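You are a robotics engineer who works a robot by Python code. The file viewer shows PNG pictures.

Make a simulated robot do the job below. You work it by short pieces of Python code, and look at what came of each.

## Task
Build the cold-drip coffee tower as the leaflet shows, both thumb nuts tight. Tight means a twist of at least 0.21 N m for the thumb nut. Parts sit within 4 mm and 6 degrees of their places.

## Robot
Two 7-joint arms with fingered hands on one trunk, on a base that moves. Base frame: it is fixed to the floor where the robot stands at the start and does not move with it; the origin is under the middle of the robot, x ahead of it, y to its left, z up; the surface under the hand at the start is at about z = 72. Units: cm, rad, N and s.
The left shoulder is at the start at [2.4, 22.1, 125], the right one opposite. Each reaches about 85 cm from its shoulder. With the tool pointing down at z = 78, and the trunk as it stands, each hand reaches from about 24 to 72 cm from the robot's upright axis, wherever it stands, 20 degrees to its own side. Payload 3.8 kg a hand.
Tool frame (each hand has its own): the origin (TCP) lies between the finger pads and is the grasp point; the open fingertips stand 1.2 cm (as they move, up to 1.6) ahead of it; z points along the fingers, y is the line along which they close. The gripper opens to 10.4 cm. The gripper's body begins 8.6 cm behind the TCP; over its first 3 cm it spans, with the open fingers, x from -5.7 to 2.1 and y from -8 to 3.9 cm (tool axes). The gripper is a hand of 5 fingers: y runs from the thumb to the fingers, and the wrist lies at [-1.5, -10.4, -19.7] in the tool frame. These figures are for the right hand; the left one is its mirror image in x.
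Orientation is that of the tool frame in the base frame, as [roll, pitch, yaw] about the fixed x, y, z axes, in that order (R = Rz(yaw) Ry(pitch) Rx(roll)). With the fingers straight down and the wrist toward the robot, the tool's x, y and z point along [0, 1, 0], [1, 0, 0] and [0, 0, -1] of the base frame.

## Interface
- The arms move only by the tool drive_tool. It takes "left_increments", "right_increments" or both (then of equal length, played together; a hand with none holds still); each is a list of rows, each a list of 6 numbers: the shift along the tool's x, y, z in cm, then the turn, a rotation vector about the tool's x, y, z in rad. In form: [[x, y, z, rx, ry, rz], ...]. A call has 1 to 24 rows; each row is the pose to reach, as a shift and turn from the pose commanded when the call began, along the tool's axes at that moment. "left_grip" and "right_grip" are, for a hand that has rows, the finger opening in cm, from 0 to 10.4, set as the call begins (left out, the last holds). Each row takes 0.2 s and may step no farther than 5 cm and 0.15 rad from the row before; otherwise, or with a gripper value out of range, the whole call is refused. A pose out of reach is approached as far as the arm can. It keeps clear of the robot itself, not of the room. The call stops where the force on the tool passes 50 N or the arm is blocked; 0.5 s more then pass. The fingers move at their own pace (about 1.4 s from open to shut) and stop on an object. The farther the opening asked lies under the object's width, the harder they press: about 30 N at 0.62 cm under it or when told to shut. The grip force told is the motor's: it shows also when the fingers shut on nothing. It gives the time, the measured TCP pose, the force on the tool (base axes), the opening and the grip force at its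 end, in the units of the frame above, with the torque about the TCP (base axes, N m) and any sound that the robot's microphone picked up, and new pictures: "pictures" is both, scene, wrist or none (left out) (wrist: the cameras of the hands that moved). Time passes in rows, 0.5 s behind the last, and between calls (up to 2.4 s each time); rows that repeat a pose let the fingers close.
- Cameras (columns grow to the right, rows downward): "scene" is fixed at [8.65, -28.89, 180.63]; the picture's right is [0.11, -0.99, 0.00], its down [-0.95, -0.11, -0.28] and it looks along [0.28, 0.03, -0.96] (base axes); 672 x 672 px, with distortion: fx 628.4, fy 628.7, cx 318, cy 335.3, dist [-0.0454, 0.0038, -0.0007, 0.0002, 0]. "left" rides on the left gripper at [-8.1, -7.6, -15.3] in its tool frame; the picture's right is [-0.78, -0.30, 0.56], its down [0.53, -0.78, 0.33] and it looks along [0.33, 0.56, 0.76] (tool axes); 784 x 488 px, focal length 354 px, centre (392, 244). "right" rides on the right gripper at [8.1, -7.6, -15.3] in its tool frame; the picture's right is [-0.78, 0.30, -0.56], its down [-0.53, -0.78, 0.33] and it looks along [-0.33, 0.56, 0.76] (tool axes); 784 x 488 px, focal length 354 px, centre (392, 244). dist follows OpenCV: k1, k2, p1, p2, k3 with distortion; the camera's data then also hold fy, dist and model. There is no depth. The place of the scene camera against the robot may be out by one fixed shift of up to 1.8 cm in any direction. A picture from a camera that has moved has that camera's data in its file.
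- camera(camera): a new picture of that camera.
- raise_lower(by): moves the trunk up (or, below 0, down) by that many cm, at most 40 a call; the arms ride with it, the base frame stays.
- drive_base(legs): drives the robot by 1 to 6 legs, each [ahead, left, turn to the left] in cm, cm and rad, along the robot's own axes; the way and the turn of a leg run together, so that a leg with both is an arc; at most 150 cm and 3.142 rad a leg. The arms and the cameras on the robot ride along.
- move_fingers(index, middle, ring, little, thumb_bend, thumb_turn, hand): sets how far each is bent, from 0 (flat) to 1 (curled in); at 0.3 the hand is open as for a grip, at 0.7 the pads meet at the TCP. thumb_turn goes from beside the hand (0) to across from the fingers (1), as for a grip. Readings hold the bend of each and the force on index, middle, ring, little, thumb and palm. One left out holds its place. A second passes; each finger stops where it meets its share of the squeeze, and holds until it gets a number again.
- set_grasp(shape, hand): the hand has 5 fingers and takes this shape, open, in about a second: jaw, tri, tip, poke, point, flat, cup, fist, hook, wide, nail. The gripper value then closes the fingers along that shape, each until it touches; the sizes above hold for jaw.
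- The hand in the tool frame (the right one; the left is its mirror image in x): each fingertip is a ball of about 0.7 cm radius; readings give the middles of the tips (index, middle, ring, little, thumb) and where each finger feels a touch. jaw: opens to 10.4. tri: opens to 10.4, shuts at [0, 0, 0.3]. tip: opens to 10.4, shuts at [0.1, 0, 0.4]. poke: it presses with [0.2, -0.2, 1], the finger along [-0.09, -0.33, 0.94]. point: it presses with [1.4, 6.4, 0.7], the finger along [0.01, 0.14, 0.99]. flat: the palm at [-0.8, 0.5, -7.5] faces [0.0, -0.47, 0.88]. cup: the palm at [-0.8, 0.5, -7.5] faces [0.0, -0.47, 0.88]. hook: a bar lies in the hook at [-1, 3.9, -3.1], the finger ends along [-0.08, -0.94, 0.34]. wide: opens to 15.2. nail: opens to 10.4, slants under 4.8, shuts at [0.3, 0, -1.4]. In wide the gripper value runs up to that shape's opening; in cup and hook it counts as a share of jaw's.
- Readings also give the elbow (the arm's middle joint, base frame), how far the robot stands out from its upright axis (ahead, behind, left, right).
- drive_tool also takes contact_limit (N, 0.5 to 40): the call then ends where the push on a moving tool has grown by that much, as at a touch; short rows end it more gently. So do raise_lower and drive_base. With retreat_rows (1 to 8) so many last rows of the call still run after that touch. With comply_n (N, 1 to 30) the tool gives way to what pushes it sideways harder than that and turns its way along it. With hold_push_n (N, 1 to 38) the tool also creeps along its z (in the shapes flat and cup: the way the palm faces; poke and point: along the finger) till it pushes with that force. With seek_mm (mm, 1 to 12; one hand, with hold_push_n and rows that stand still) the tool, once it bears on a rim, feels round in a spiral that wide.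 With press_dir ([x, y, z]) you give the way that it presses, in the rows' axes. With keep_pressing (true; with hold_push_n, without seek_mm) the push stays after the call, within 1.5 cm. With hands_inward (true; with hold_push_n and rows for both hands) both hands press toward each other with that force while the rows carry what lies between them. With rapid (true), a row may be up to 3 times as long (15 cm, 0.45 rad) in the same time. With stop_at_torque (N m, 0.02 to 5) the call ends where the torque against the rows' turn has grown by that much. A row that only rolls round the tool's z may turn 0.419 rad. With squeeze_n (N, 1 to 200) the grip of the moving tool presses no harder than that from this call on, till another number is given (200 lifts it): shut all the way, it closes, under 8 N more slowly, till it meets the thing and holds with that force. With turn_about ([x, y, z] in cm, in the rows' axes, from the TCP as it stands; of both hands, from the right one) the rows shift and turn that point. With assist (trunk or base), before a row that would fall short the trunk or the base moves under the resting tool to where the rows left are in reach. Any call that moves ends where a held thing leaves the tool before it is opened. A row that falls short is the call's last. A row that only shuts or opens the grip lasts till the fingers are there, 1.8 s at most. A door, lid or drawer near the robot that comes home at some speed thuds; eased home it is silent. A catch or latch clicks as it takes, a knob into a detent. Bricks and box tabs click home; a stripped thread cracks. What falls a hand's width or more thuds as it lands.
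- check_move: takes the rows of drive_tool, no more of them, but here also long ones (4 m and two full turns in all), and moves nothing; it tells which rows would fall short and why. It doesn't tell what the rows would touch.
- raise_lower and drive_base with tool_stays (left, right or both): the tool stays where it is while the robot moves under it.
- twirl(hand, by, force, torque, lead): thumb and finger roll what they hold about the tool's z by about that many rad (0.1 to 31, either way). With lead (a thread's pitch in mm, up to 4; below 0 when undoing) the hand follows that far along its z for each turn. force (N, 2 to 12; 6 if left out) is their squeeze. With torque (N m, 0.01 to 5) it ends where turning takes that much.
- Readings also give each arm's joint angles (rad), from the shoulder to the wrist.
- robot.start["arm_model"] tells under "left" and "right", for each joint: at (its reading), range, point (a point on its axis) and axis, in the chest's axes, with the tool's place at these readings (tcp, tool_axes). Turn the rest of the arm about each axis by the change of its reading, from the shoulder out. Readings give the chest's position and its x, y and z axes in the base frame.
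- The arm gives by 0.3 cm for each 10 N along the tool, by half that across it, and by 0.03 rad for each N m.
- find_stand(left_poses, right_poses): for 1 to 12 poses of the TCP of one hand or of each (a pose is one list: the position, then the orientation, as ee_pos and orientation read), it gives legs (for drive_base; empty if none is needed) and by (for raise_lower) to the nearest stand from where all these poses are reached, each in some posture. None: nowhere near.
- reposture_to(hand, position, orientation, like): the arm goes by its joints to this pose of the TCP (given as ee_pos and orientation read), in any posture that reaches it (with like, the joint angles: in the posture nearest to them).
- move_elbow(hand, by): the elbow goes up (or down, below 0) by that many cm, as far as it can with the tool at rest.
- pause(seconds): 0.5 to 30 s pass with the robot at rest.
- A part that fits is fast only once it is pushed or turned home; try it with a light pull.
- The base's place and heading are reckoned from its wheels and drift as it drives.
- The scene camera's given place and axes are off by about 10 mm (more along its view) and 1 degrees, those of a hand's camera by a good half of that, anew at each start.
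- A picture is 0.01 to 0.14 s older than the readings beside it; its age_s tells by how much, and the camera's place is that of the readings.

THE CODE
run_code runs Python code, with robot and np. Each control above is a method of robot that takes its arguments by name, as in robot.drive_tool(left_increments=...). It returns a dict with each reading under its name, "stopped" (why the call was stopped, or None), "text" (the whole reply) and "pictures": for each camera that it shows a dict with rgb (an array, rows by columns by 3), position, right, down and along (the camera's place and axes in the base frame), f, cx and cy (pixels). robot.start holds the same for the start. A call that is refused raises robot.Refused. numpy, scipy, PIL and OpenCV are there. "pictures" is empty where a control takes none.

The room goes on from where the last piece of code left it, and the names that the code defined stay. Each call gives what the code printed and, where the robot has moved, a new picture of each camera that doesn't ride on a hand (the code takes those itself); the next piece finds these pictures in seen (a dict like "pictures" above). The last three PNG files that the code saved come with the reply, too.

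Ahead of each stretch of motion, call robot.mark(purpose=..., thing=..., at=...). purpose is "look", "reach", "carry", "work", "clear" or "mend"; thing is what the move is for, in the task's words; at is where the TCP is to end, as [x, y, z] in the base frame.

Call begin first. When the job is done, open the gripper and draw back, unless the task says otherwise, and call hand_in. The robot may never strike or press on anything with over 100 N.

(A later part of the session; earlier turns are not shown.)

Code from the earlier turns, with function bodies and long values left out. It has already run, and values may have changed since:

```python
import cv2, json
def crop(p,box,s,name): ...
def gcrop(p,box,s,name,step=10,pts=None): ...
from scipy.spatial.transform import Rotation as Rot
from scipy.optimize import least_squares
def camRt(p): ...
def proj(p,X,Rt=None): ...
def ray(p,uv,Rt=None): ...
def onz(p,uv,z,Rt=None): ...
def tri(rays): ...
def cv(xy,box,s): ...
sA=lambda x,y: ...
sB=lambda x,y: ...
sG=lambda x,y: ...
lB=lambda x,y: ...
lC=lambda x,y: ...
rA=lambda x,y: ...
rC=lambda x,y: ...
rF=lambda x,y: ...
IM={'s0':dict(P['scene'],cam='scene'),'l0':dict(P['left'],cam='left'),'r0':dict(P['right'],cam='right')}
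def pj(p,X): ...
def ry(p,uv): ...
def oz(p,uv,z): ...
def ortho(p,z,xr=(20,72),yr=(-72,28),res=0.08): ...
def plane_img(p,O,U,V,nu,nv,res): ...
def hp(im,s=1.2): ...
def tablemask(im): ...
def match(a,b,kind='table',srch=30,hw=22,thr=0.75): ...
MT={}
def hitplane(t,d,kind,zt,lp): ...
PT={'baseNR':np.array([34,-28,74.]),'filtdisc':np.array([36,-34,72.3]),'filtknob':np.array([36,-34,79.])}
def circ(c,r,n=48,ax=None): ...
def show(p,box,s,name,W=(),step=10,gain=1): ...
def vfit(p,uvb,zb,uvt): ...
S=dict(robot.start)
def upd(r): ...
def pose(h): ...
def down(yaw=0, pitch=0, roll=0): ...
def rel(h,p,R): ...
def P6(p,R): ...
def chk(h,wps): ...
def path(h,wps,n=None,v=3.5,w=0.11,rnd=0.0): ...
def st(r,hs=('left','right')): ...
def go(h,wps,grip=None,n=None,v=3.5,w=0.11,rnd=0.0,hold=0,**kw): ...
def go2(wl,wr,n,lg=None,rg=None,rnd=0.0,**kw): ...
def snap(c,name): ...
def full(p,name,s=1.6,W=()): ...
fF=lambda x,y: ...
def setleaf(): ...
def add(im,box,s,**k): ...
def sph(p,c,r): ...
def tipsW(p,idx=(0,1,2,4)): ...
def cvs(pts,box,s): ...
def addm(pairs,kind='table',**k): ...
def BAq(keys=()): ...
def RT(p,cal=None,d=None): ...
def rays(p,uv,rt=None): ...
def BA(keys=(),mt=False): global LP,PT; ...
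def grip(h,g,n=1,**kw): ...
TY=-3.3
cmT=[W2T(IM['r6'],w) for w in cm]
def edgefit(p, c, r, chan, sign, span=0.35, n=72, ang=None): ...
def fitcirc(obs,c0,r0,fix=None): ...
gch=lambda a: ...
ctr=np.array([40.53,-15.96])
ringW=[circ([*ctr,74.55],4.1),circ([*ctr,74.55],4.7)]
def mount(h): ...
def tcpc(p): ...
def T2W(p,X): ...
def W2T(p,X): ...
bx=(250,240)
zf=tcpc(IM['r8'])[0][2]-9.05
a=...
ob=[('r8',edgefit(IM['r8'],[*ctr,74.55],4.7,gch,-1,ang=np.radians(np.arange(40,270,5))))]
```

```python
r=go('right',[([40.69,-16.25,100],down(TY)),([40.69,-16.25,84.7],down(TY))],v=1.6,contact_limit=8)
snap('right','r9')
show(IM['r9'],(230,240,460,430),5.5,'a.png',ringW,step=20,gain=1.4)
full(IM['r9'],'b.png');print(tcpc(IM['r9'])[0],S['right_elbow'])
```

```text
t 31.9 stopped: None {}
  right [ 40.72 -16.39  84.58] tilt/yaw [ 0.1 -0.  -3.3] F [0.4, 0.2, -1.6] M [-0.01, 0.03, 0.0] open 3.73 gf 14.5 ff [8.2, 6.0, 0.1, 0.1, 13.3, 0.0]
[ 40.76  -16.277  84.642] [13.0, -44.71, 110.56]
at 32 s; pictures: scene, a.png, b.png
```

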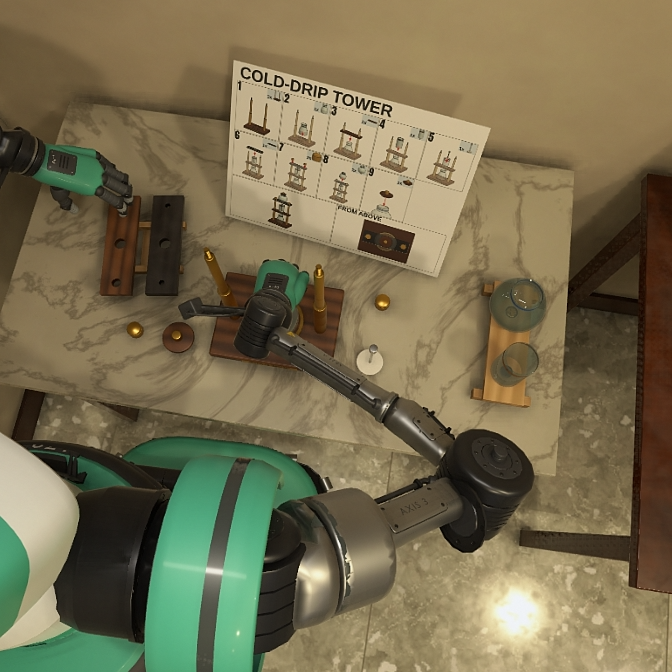

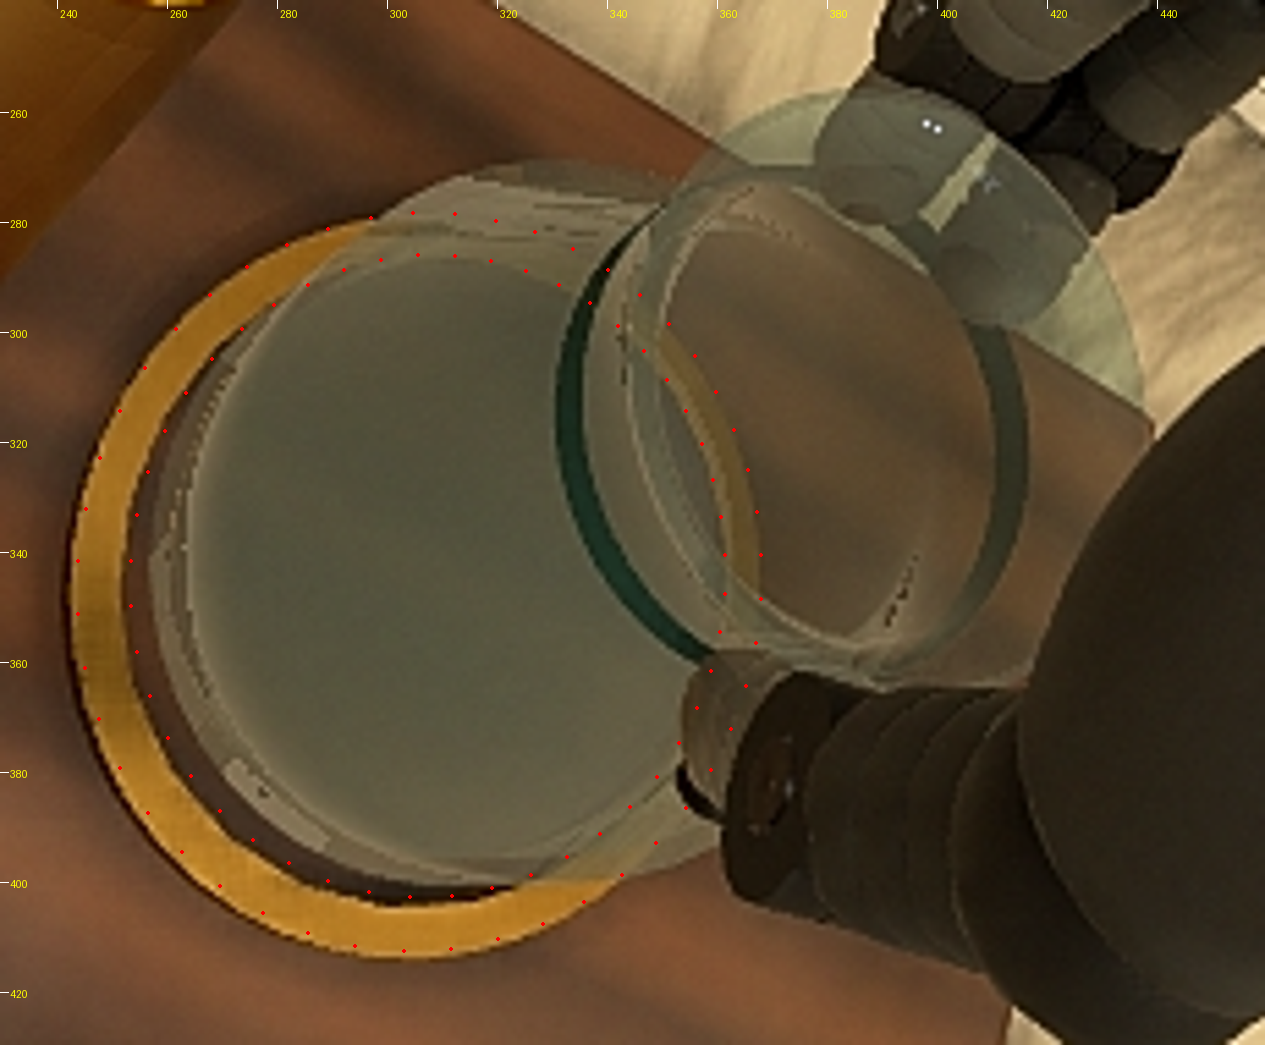

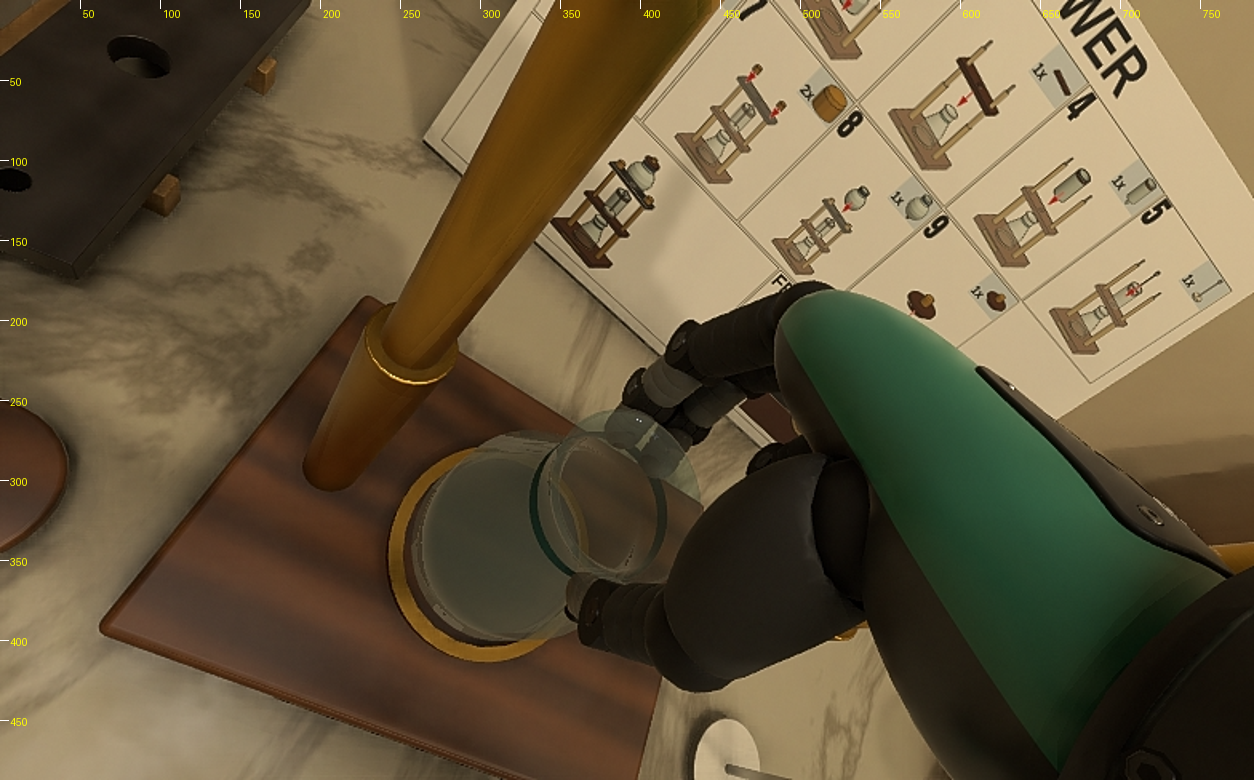

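```python
bx=(230,240)
ob=[('r9',edgefit(IM['r9'],[*ctr,74.55],4.7,gch,-1,ang=np.radians(np.arange(50,220,5))))];rg=fitcirc(ob,[*ctr,74.55],4.7,{2:74.55,3:4.7});print(rg)
pts=cvs([(149,560),(168,440),(222,358),(171,690),(243,795),(345,862),(440,884)],bx,5.5)
for rr in [3.85,3.92,4.0]:
    a=fitcirc([('r9',pts)],[40.5,-16,75.45],3.9,{2:75.45,3:rr});print(a,rg[0][:2]-a[0][:2])
a=fitcirc([('r9',pts)],[40.5,-16,75.45],3.9,{2:75.45});print(a)
show(IM['r9'],(230,240,460,430),5.5,'a.png',[circ(a[0][:3],a[0][3])],step=20,gain=1.4)
```

```text
(array([ 40.446, -15.916,  74.55 ,   4.701]), 0.12811654494203495)
(array([ 40.443, -15.699,  75.45 ,   3.85 ]), 0.23378878566228967) [ 0.004 -0.217]
(array([ 40.496, -15.763,  75.45 ,   3.92 ]), 0.13682243361737714) [-0.049 -0.153]
(array([ 40.564, -15.826,  75.45 ,   4.   ]), 0.2925944556007707) [-0.117 -0.09 ]
(array([ 40.545, -15.813,  75.45 ,   3.98 ]), 0.32658955730289513)
at 32 s; pictures: a.png
```

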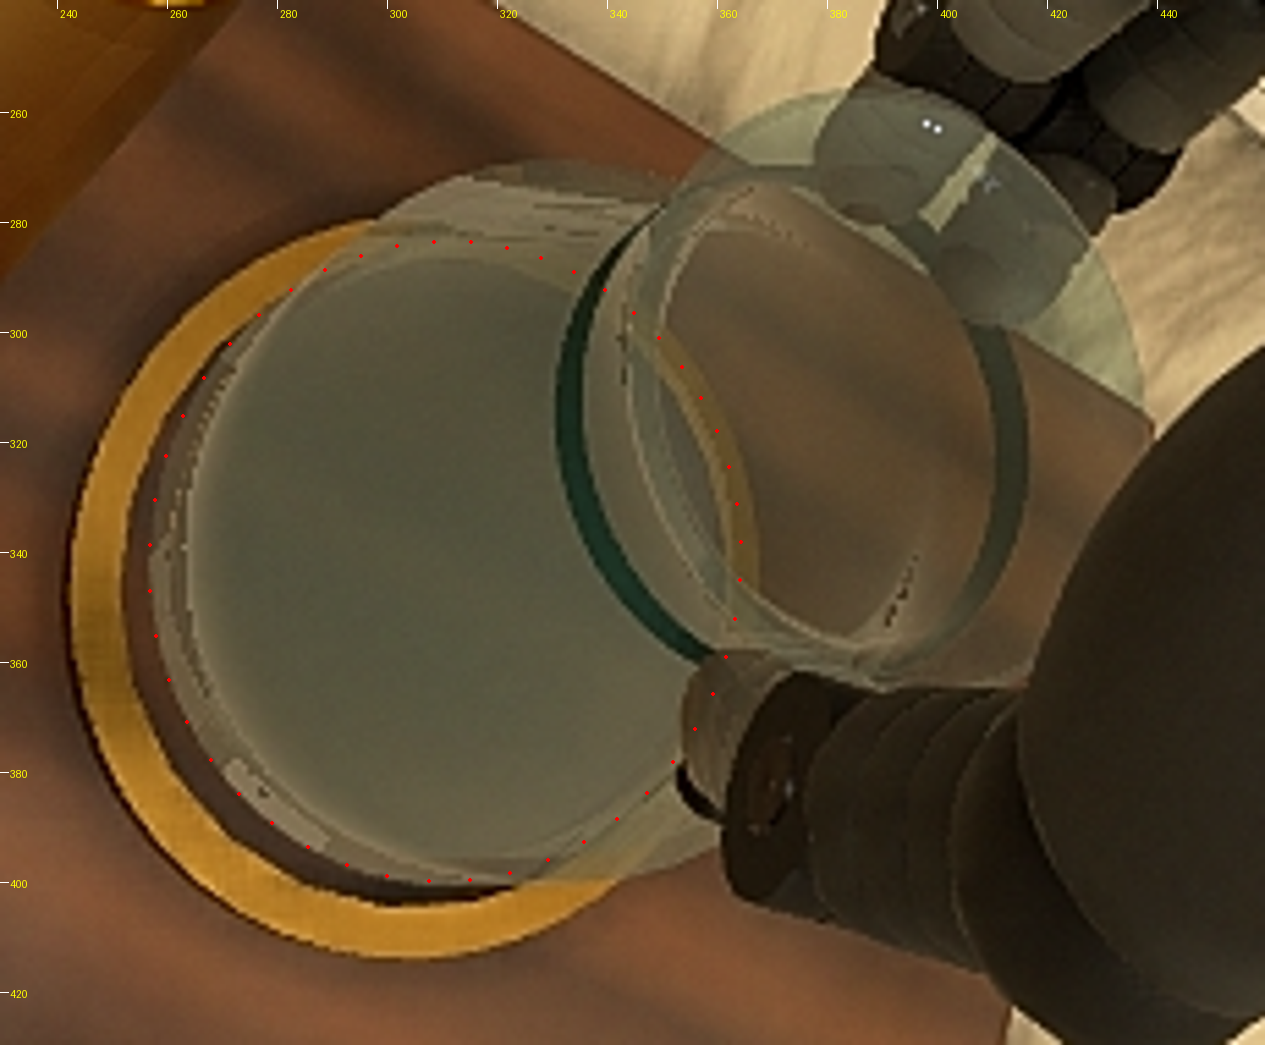

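```python
def mv(h,ds,grip=None,hold=0,**kw):
    # ds: list of cumulative shifts in base axes
    Q=pose(h)[1]; rows=[[float(v) for v in np.r_[Q.inv().apply(d[:3]),Q.inv().apply(d[3:]) if len(d)>3 else np.zeros(3)]] for d in ds]; rows+=[rows[-1]]*hold
    a={h+'_increments':rows}
    if grip is not None:a[h+'_grip']=grip
    r=upd(robot.drive_tool(**a,**kw)); st(r,[h]); print('  ',[l for l in r['text'].split('\n') if not l.startswith(('left_','right_','time','trunk t','robot x','stands','chest','left j','right j'))],r.get(h+'_mean force','')); return r
r=mv('right',[[-0.07,-0.13,-z] for z in [0.3,0.55,0.75,0.9,1.05,1.2,1.35,1.5,1.65,1.8]],contact_limit=3)
snap('right','r10');print(tcpc(IM['r10'])[0])
show(IM['r10'],(230,240,460,430),5.5,'a.png',step=20,gain=1.4)
```

```text
t 34.1 stopped: stopped in row 9 (right hand): the force on the tool changed by as much as was asked; the commanded pose now lies on the row's line, as far along as the tool got {}
  right [ 40.59 -16.46  83.48] tilt/yaw [ 0.1 -0.1 -3.3] F [0.4, 0.2, -1.2] M [0.04, -0.02, 0.0] open 3.73 gf 14.1 ff [8.2, 6.1, 0.0, 0.0, 13.5, 0.1]
   ["stopped in row 9 (right hand): the force on the tool changed by as much as was asked; the commanded pose now lies on the row's line, as far along as the tool got"] 
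[ 40.664 -16.404  83.446]
at 34 s; pictures: scene, a.png
```

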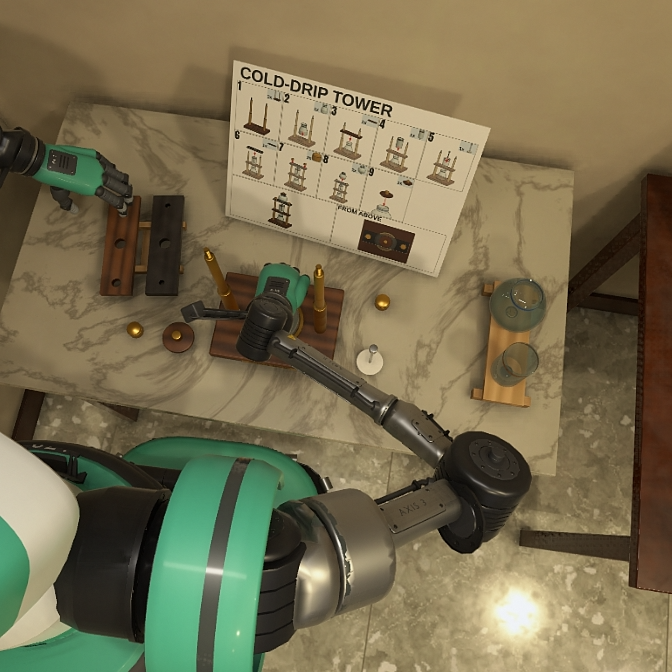

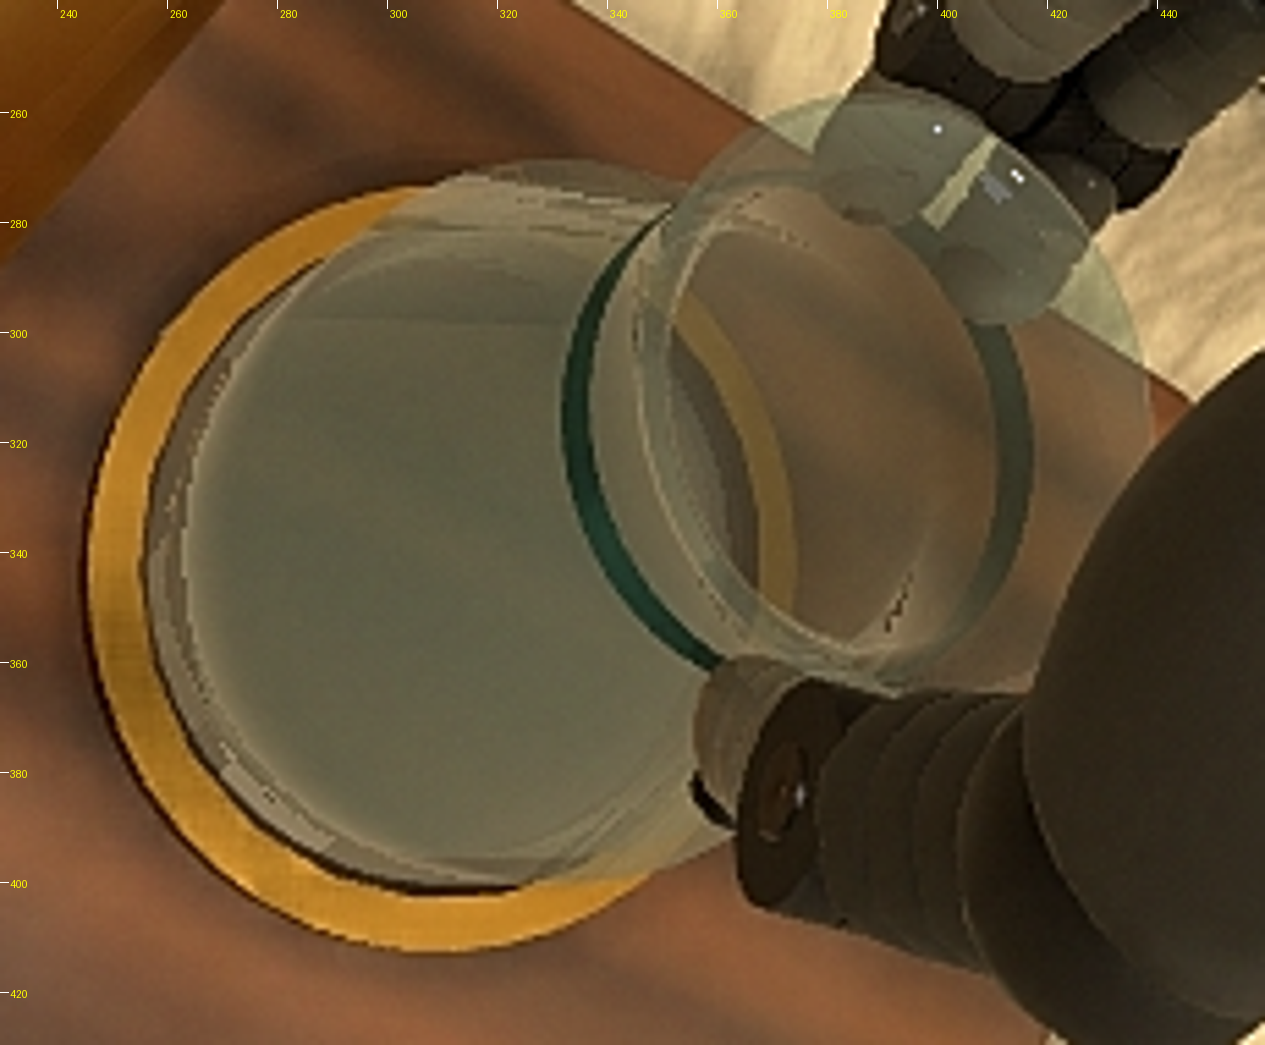

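```python
robot.mark(purpose='clear',thing='carafe',at=[35.1,-56.5,95])
grip('right',8.2)
snap('right','r11')
show(IM['r11'],(230,240,460,430),5.5,'a.png',[circ([*ctr,74.55],4.1),circ([*ctr,82.75],2.44)],step=20,gain=1.4)
p=pose('right')[0]
wr=[([p[0],p[1]+0.2,90],down(TY)),([p[0],p[1]+0.2,106.5],down(TY)),([38,-31,107.5],down(TY)),([35.1,-56.5,95],down(TY))]
chk('right',wr+[([35.1,-56.5,83],down(TY))])
```

```text
t 35.9 stopped: None {}
  right [ 40.61 -16.45  83.45] tilt/yaw [ 0.1 -0.1 -3.3] F [0.3, -0.4, -0.1] M [-0.01, 0.0, 0.01] open 8.41 gf 0.1 ff [0.1, 0.0, 0.0, 0.1, 0.0, 0.1]
  tips [[0.9, 4.79, 0.46], [-0.78, 4.85, 0.34], [-2.49, -0.64, -5.59], [-3.71, -0.71, -6.3], [0.01, -4.93, 0.28]] {}
every row is in reach
right fingertips at the last pose, as now bent (base frame): [[40.0, -56.0, 82.8], [39.9, -57.7, 82.8], [34.3, -59.0, 88.8], [34.2, -60.2, 89.5], [30.2, -56.3, 82.9]]
at 36 s; pictures: scene, a.png
```

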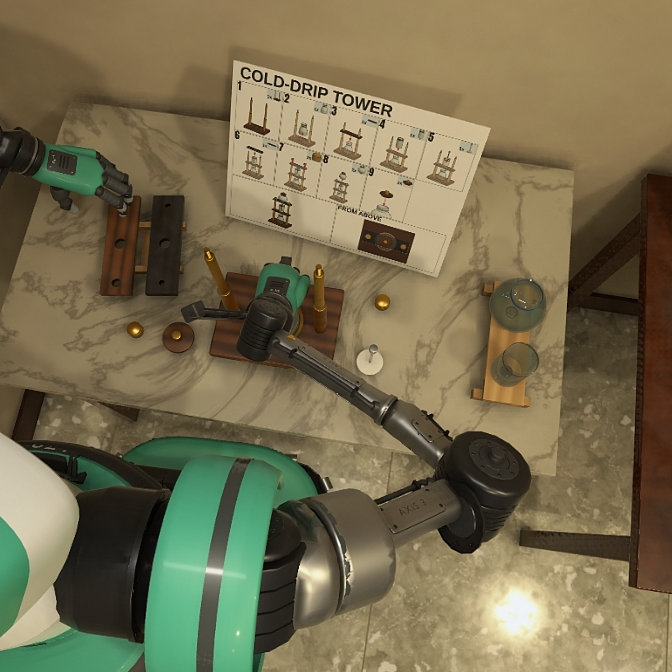

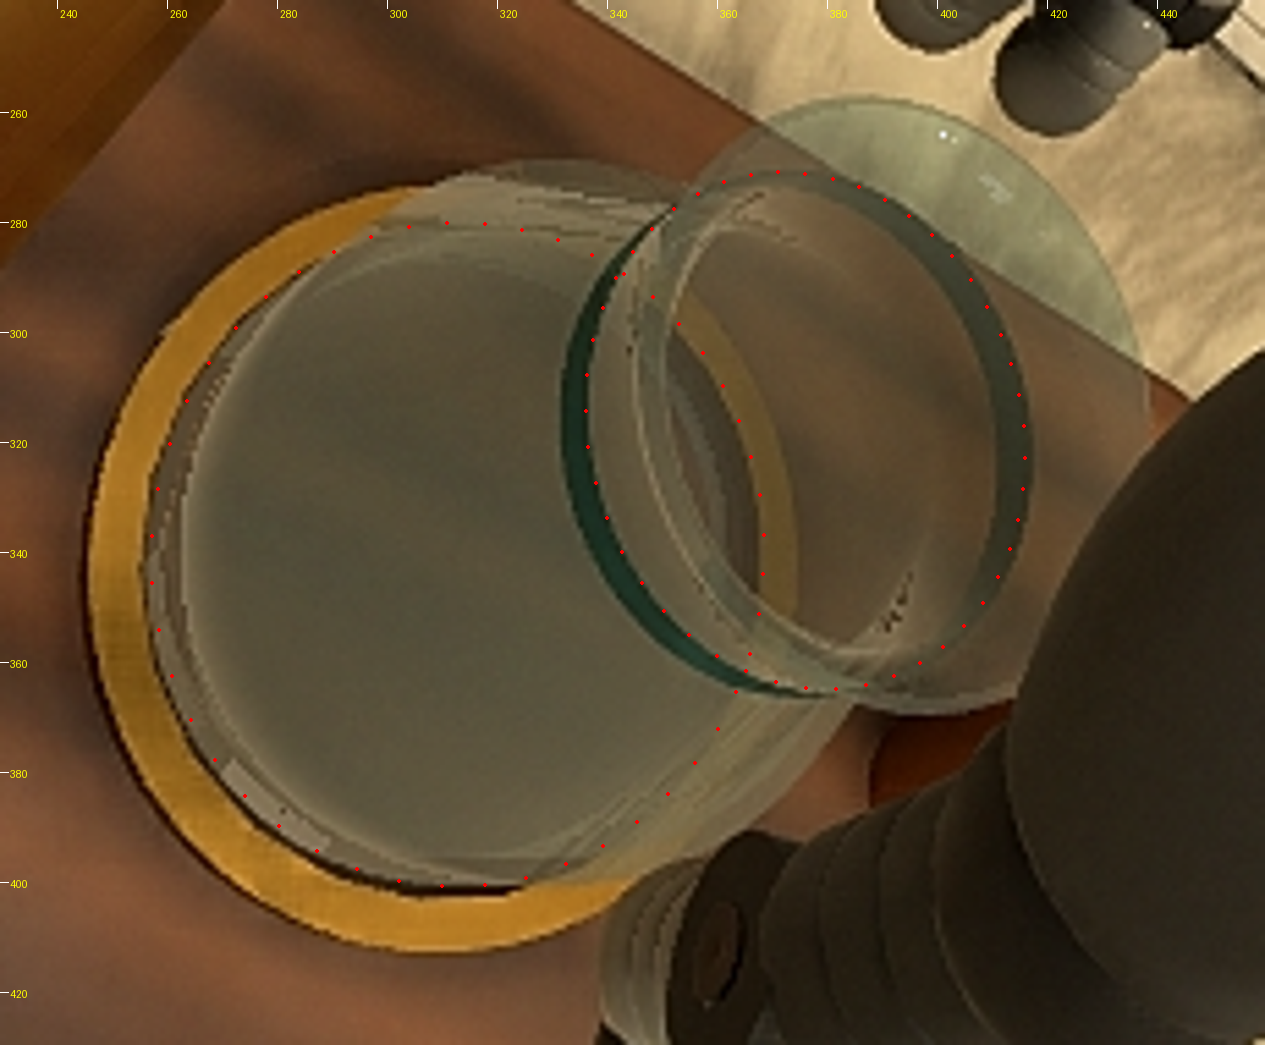

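```python
def line(a,b,n=20): return np.linspace(a,b,n)
def boardW(c,ang,zt_,th,L=20.0,Wd=5.8,rh=0.88,rm=1.05,hs=7.77):
    u=np.array([np.cos(np.radians(ang)),np.sin(np.radians(ang)),0]);v=np.array([-u[1],u[0],0]);o=np.array([c[0],c[1],zt_]);W=[]
    for dz in [0,-th]:
        k=[o+u*a*L/2+v*b*Wd/2+[0,0,dz] for a,b in [(1,1),(1,-1),(-1,-1),(-1,1)]]
        W+=[line(k[i],k[(i+1)%4],24 if dz==0 else 8) for i in range(4)]
    return W+[circ(o+u*hs,rh,16),circ(o-u*hs,rh,16),circ(o,rm,16)]
setleaf()
addm([('s1','r8'),('l1','r8'),('s1','r9'),('r8','r9'),('s1','l4'),('l2','l4')]);addm([('s1','r8'),('s1','r9'),('s1','l4'),('l0','r8')],'leaf')
for k in [('s0','r4','table'),('r2','r4','table'),('r3','r4','table')]: del MT[k]
print();BA(('postLtop','postRsh2','postLsh2','brnN','brnF','blkN','blkF'))
Wb=boardW((PT['brnN']+PT['brnF'])/2,6.17,74.7,1.2)+boardW((PT['blkN']+PT['blkF'])/2,6.17,74.7,1.2,rh=0.5)
show(IM['l4'],(360,170,660,440),4.5,'a.png',Wb,step=20,gain=1.5)
show(IM['r8'],(0,50,200,280),5,'b.png',Wb,step=20,gain=1.7)
show(IM['r9'],(0,0,220,190),5,'c.png',Wb,step=20,gain=1.7)
```

```text
s1 r8 table 40; l1 r8 table 34; s1 r9 table 21; r8 r9 table 24; s1 l4 table 33; l2 l4 table 61; s1 r8 leaf 131; s1 r9 leaf 122; s1 l4 leaf 174; l0 r8 leaf 118; 
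l0 [ 0.04  0.02 -0.05] [-0.8 -2.1  0.3]
l1 [-0.08 -0.06 -0.03] [-0.7 -0.6 -1.1]
l2 [-0.   -0.01  0.01] [1.5 1.  0.7]
l3 [ 0.    0.18 -0.05] [ 1.4  0.2 -0.7]
l4 [0.01 0.05 0.1 ] [ 0.7 -0.5  0.6]
r0 [-0.04 -0.03  0.04] [-1.7 -1.4 -1.4]
r1 [-0.11 -0.04 -0.06] [-0.4 -0.5 -0.5]
r2 [ 0.01  0.07 -0.05] [ 2.8 -0.3  0.7]
r3 [0.05 0.01 0.13] [ 0.4 -0.2  0.2]
r8 [ 0.03 -0.07  0.04] [-0.7  0.1 -0.5]
r9 [ 0.05 -0.04 -0.02] [0.8 2.2 0.4]
{'scene': array([-0.8  ,  0.438, -1.021, -0.001, -0.01 ,  0.008]), 'left': array([-0.611,  0.537, -0.051, -0.006,  0.003,  0.001]), 'right': array([ 0.05 , -0.205,  0.439, -0.001, -0.008,  0.006])} 71.83412265343144
sd [0.107 0.088 0.139 0.001 0.001 0.001 0.053 0.051 0.108 0.002 0.002 0.002 0.052 0.051 0.116 0.002 0.002 0.002 0.102]
tips [ 0.  -0.3  1.9  0.4  1.6 -0.1 -0.6  0.8 -2.1 -0.9 -0.7 -0.1 -0.9 -0.1 -1.  -1.9 -0.  -1.  -0.2 -1.1 -0.3  0.8  1.2  1.5  0.9  1.4  0.7 -1.7  0.1
 -1.1 -0.2 -0.5 -0.3  0.1 -0.7]
bad: [('postLsh1', 0.99)]
postLtop [ 40.954  -8.221 102.674] [0.064 0.06  0.104]
postRsh2 [ 40.087 -23.723 100.267] [0.088 0.068 0.107]
postLsh2 [ 40.945  -8.239 100.276] [0.064 0.06  0.103]
brnN [44.525 14.283 74.682] [0.079 0.079 0.134]
brnF [59.987 15.977 74.684] [0.103 0.086 0.141]
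blkN [45.433  5.927 74.681] [0.078 0.077 0.134]
blkF [60.933  7.603 74.682] [0.097 0.085 0.138]
at 36 s; pictures: a.png, b.png, c.png
```

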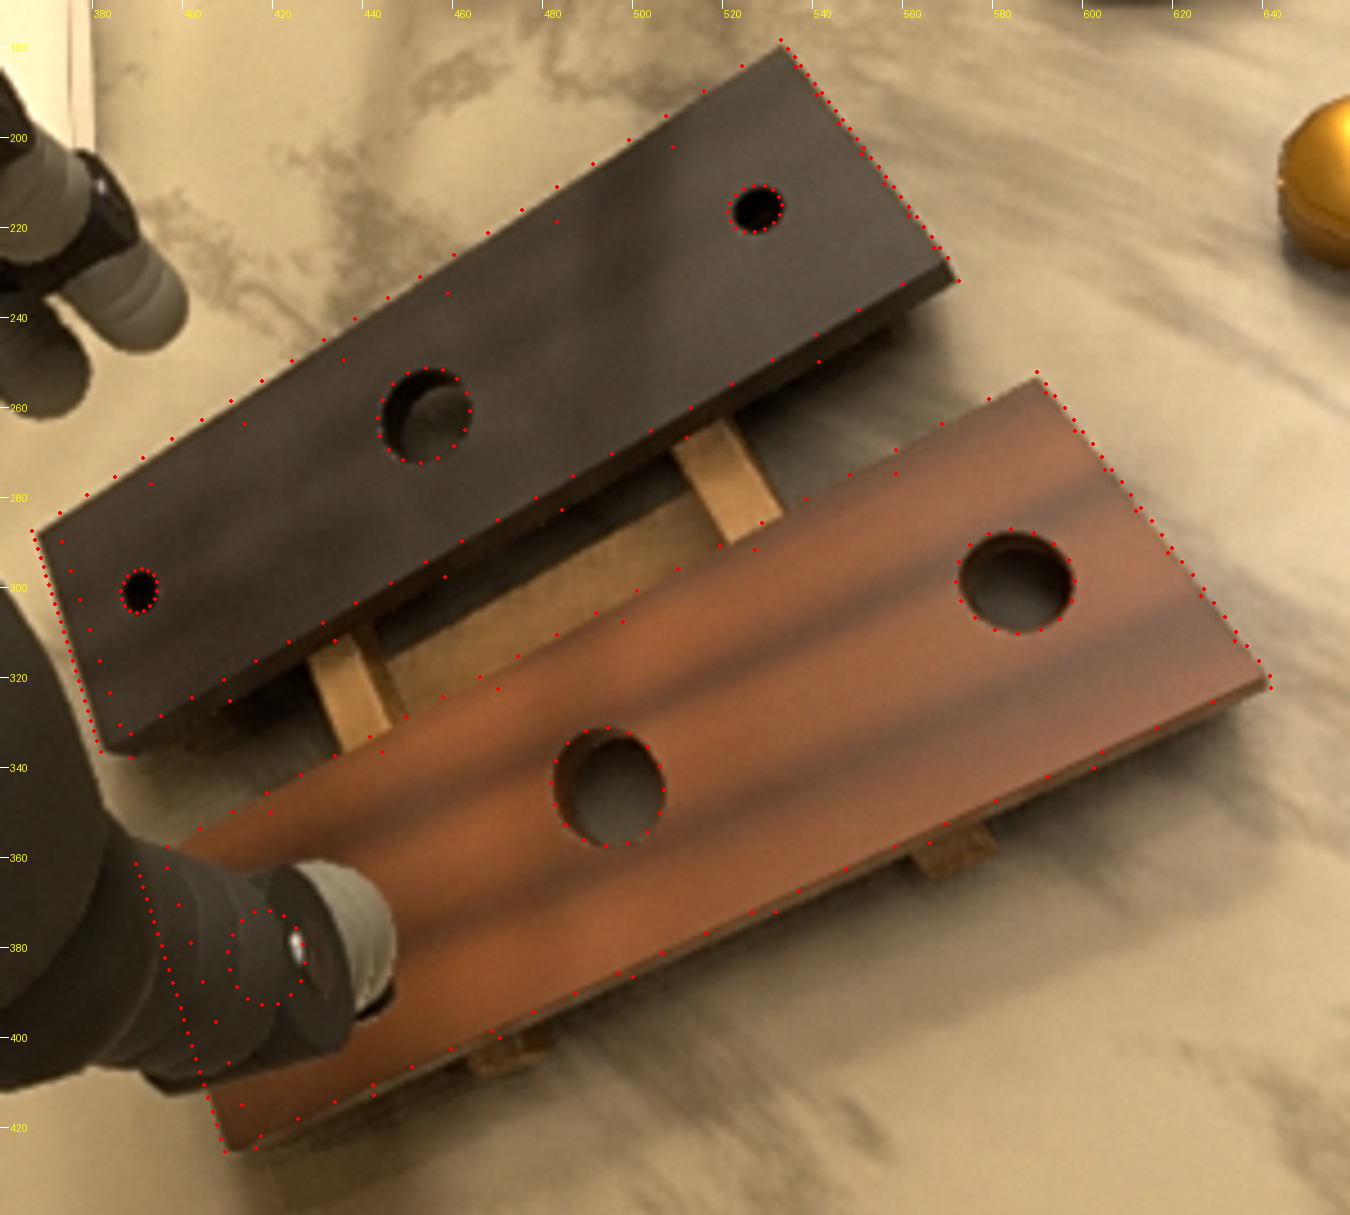

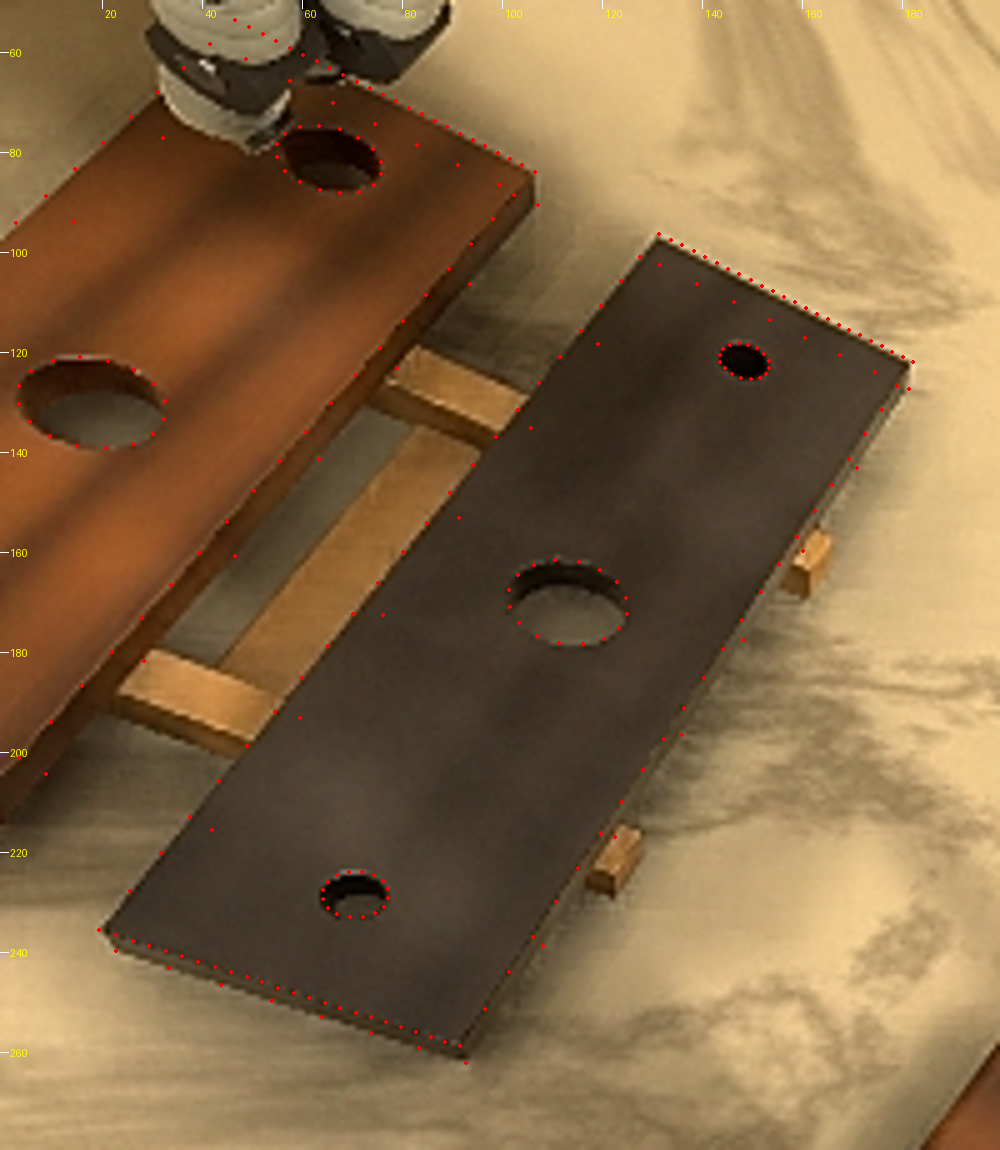

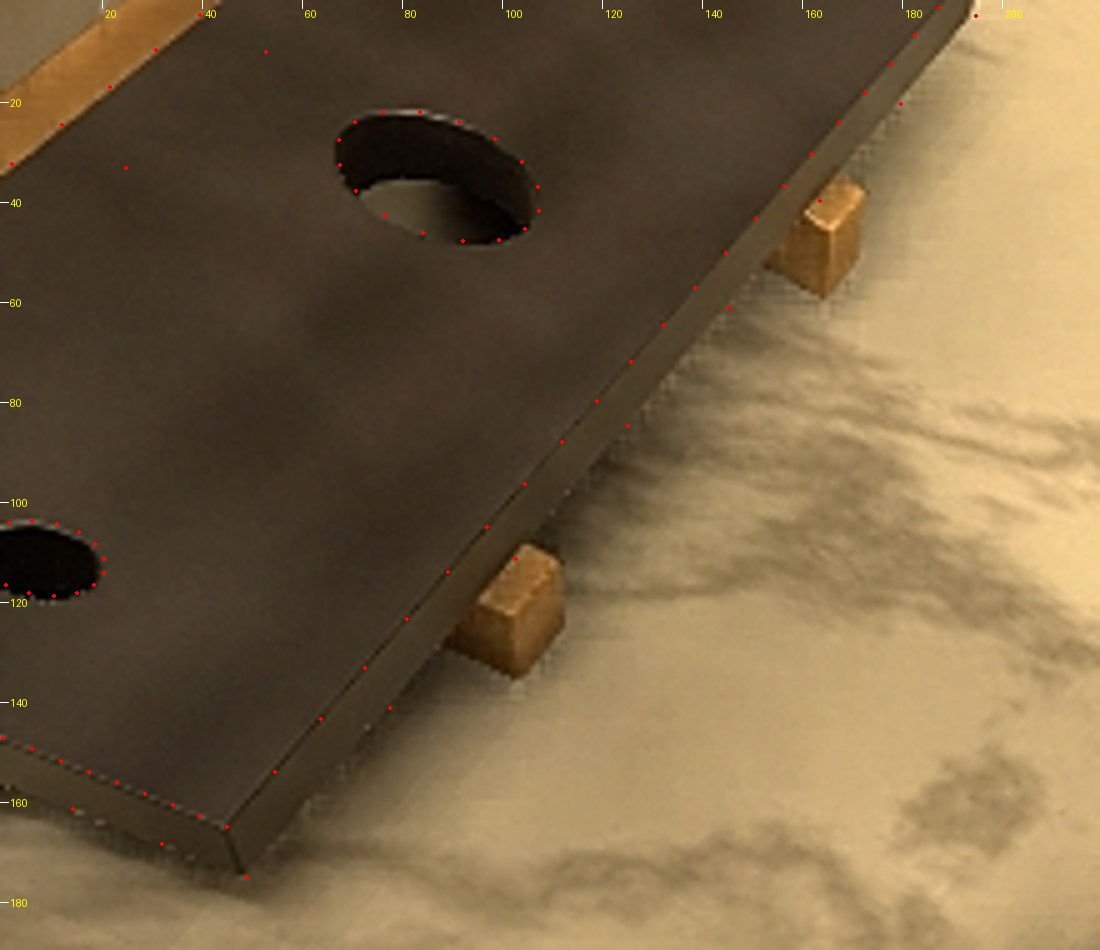

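```python
r=go('right',wr,n=24,rnd=0.5)
snap('right','r12')
bc=(PT['brnN']+PT['brnF'])/2; ub=(PT['brnF']-PT['brnN']);ub/=np.linalg.norm(ub); yb=np.degrees(np.arctan2(ub[1],ub[0]))-90
gb=np.r_[(bc-1.0*ub)[:2],74.45];print(gb,yb)
robot.mark(purpose='reach',thing='brown shelf board',at=[float(v) for v in gb])
r=go('left',[(gb+[0,0,6],down(yb)),(gb+[0,0,2.2],down(yb))],v=2.5,rnd=0.5)
snap('left','l5');print(tcpc(IM['l5'])[0])
show(IM['l5'],(300,100,660,440),3.6,'a.png',Wb,step=20,gain=1.5)
full(IM['r12'],'b.png')
```

```text
t 41.0 stopped: None {}
  right [ 35.22 -56.58  95.21] tilt/yaw [ 0.2 -0.1 -3.3] F [-0.6, 0.2, -0.5] M [0.05, -0.01, -0.02] open 8.41 gf 0.1 ff [0.0, 0.0, 0.0, 0.0, 0.0, 0.0]
[51.262 15.021 74.45 ] -83.74613522906289
t 42.9 stopped: None {}
  left [51.36 15.23 76.58] tilt/yaw [ -0.2   0.1 -83.8] F [-0.5, -0.3, 0.0] M [0.01, -0.01, -0.02] open 6.68 gf 0.0 ff [0.0, 0.0, 0.0, 0.0, 0.1, 0.1]
[51.422 15.153 76.753]
at 43 s; pictures: scene, a.png, b.png
```

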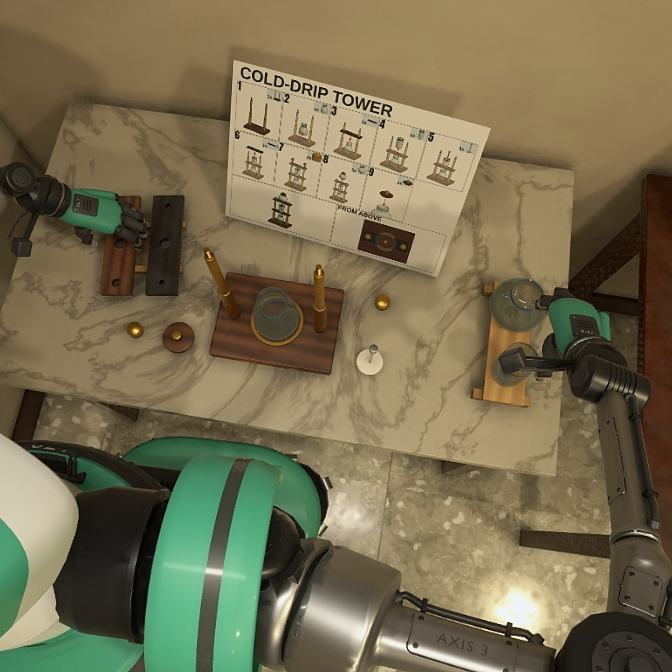

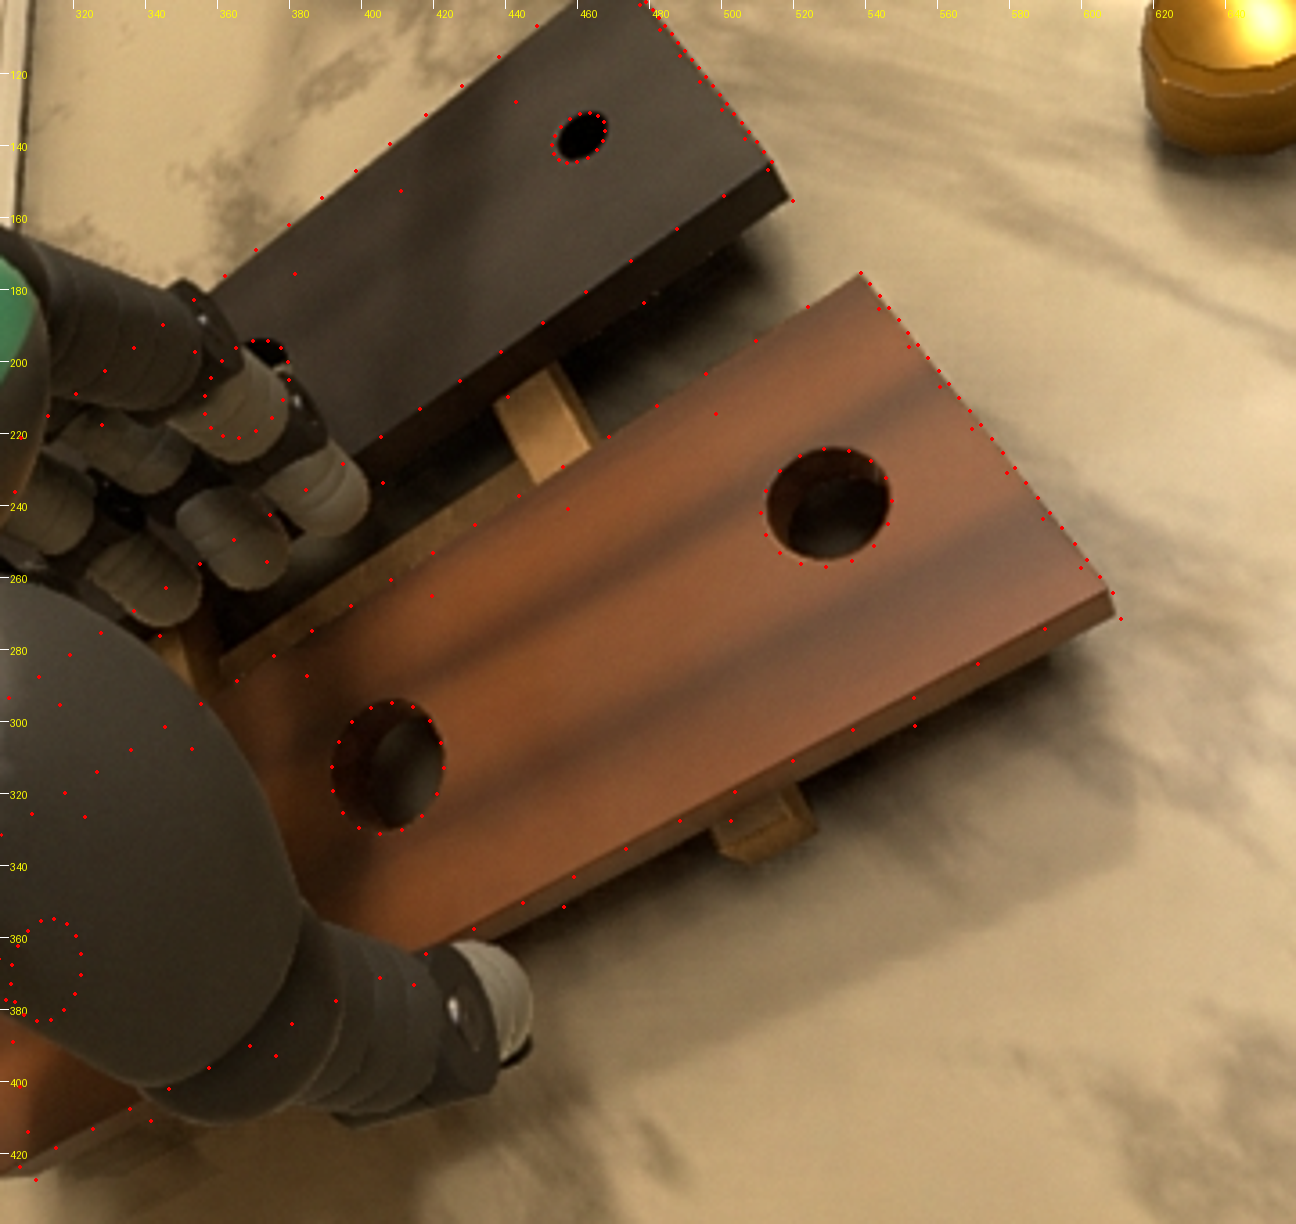

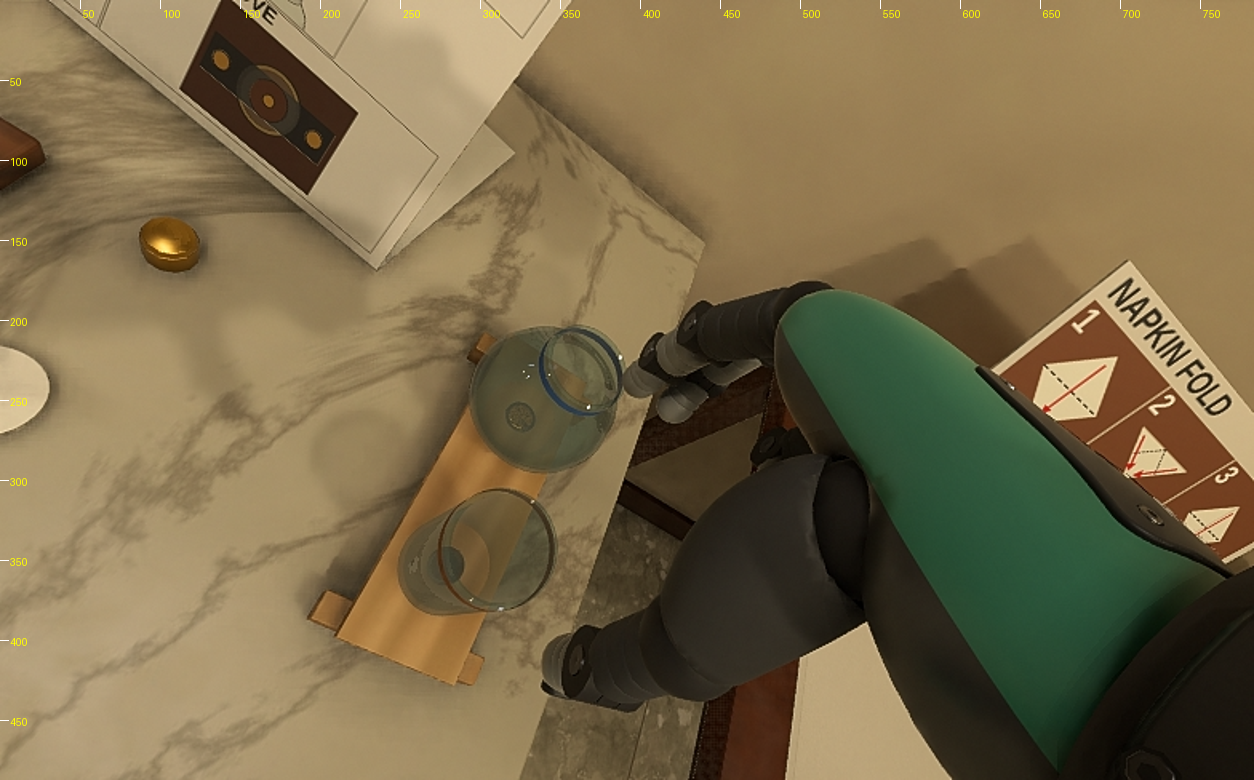

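```python
r=mv('left',[[-0.1,-0.15,-z] for z in [0.6,1.2,1.7,2.05,2.22]],contact_limit=5)
if not r['stopped']:
    grip('left',0,n=3,squeeze_n=26)
    snap('left','l6');print(tcpc(IM['l6'])[0])
    show(IM['l6'],(300,100,660,440),3.6,'a.png',Wb,step=20,gain=1.5)
```

```text
t 44.4 stopped: None {}
  left [51.24 14.88 74.61] tilt/yaw [  0.    0.  -83.9] F [0.1, 0.3, 3.2] M [-0.13, -0.01, -0.04] open 6.68 gf 0.0 ff [0.0, 2.5, 0.0, 0.0, 0.0, 0.1]
   [] 
t 45.9 stopped: None {}
  left [51.23 14.93 74.49] tilt/yaw [ -0.1   0.2 -83.9] F [-0.4, -0.7, 0.0] M [-0.02, -0.04, 0.0] open 4.74 gf 26.0 ff [13.7, 7.5, 3.0, 0.0, 24.2, 0.1]
  tips [[-0.55, 3.38, 0.34], [1.13, 3.35, 0.45], [2.8, 3.28, 0.02], [4.22, 2.87, -1.17], [-0.15, -3.35, 0.28]] {'left_touch': [[-0.54, 2.94, 0.43], [1.07, 2.83, 0.48], [2.83, 2.87, -0.01], None, [-0.08, -2.86, 0.37]]}
[51.152 15.017 74.524]
at 46 s; pictures: scene, a.png
```

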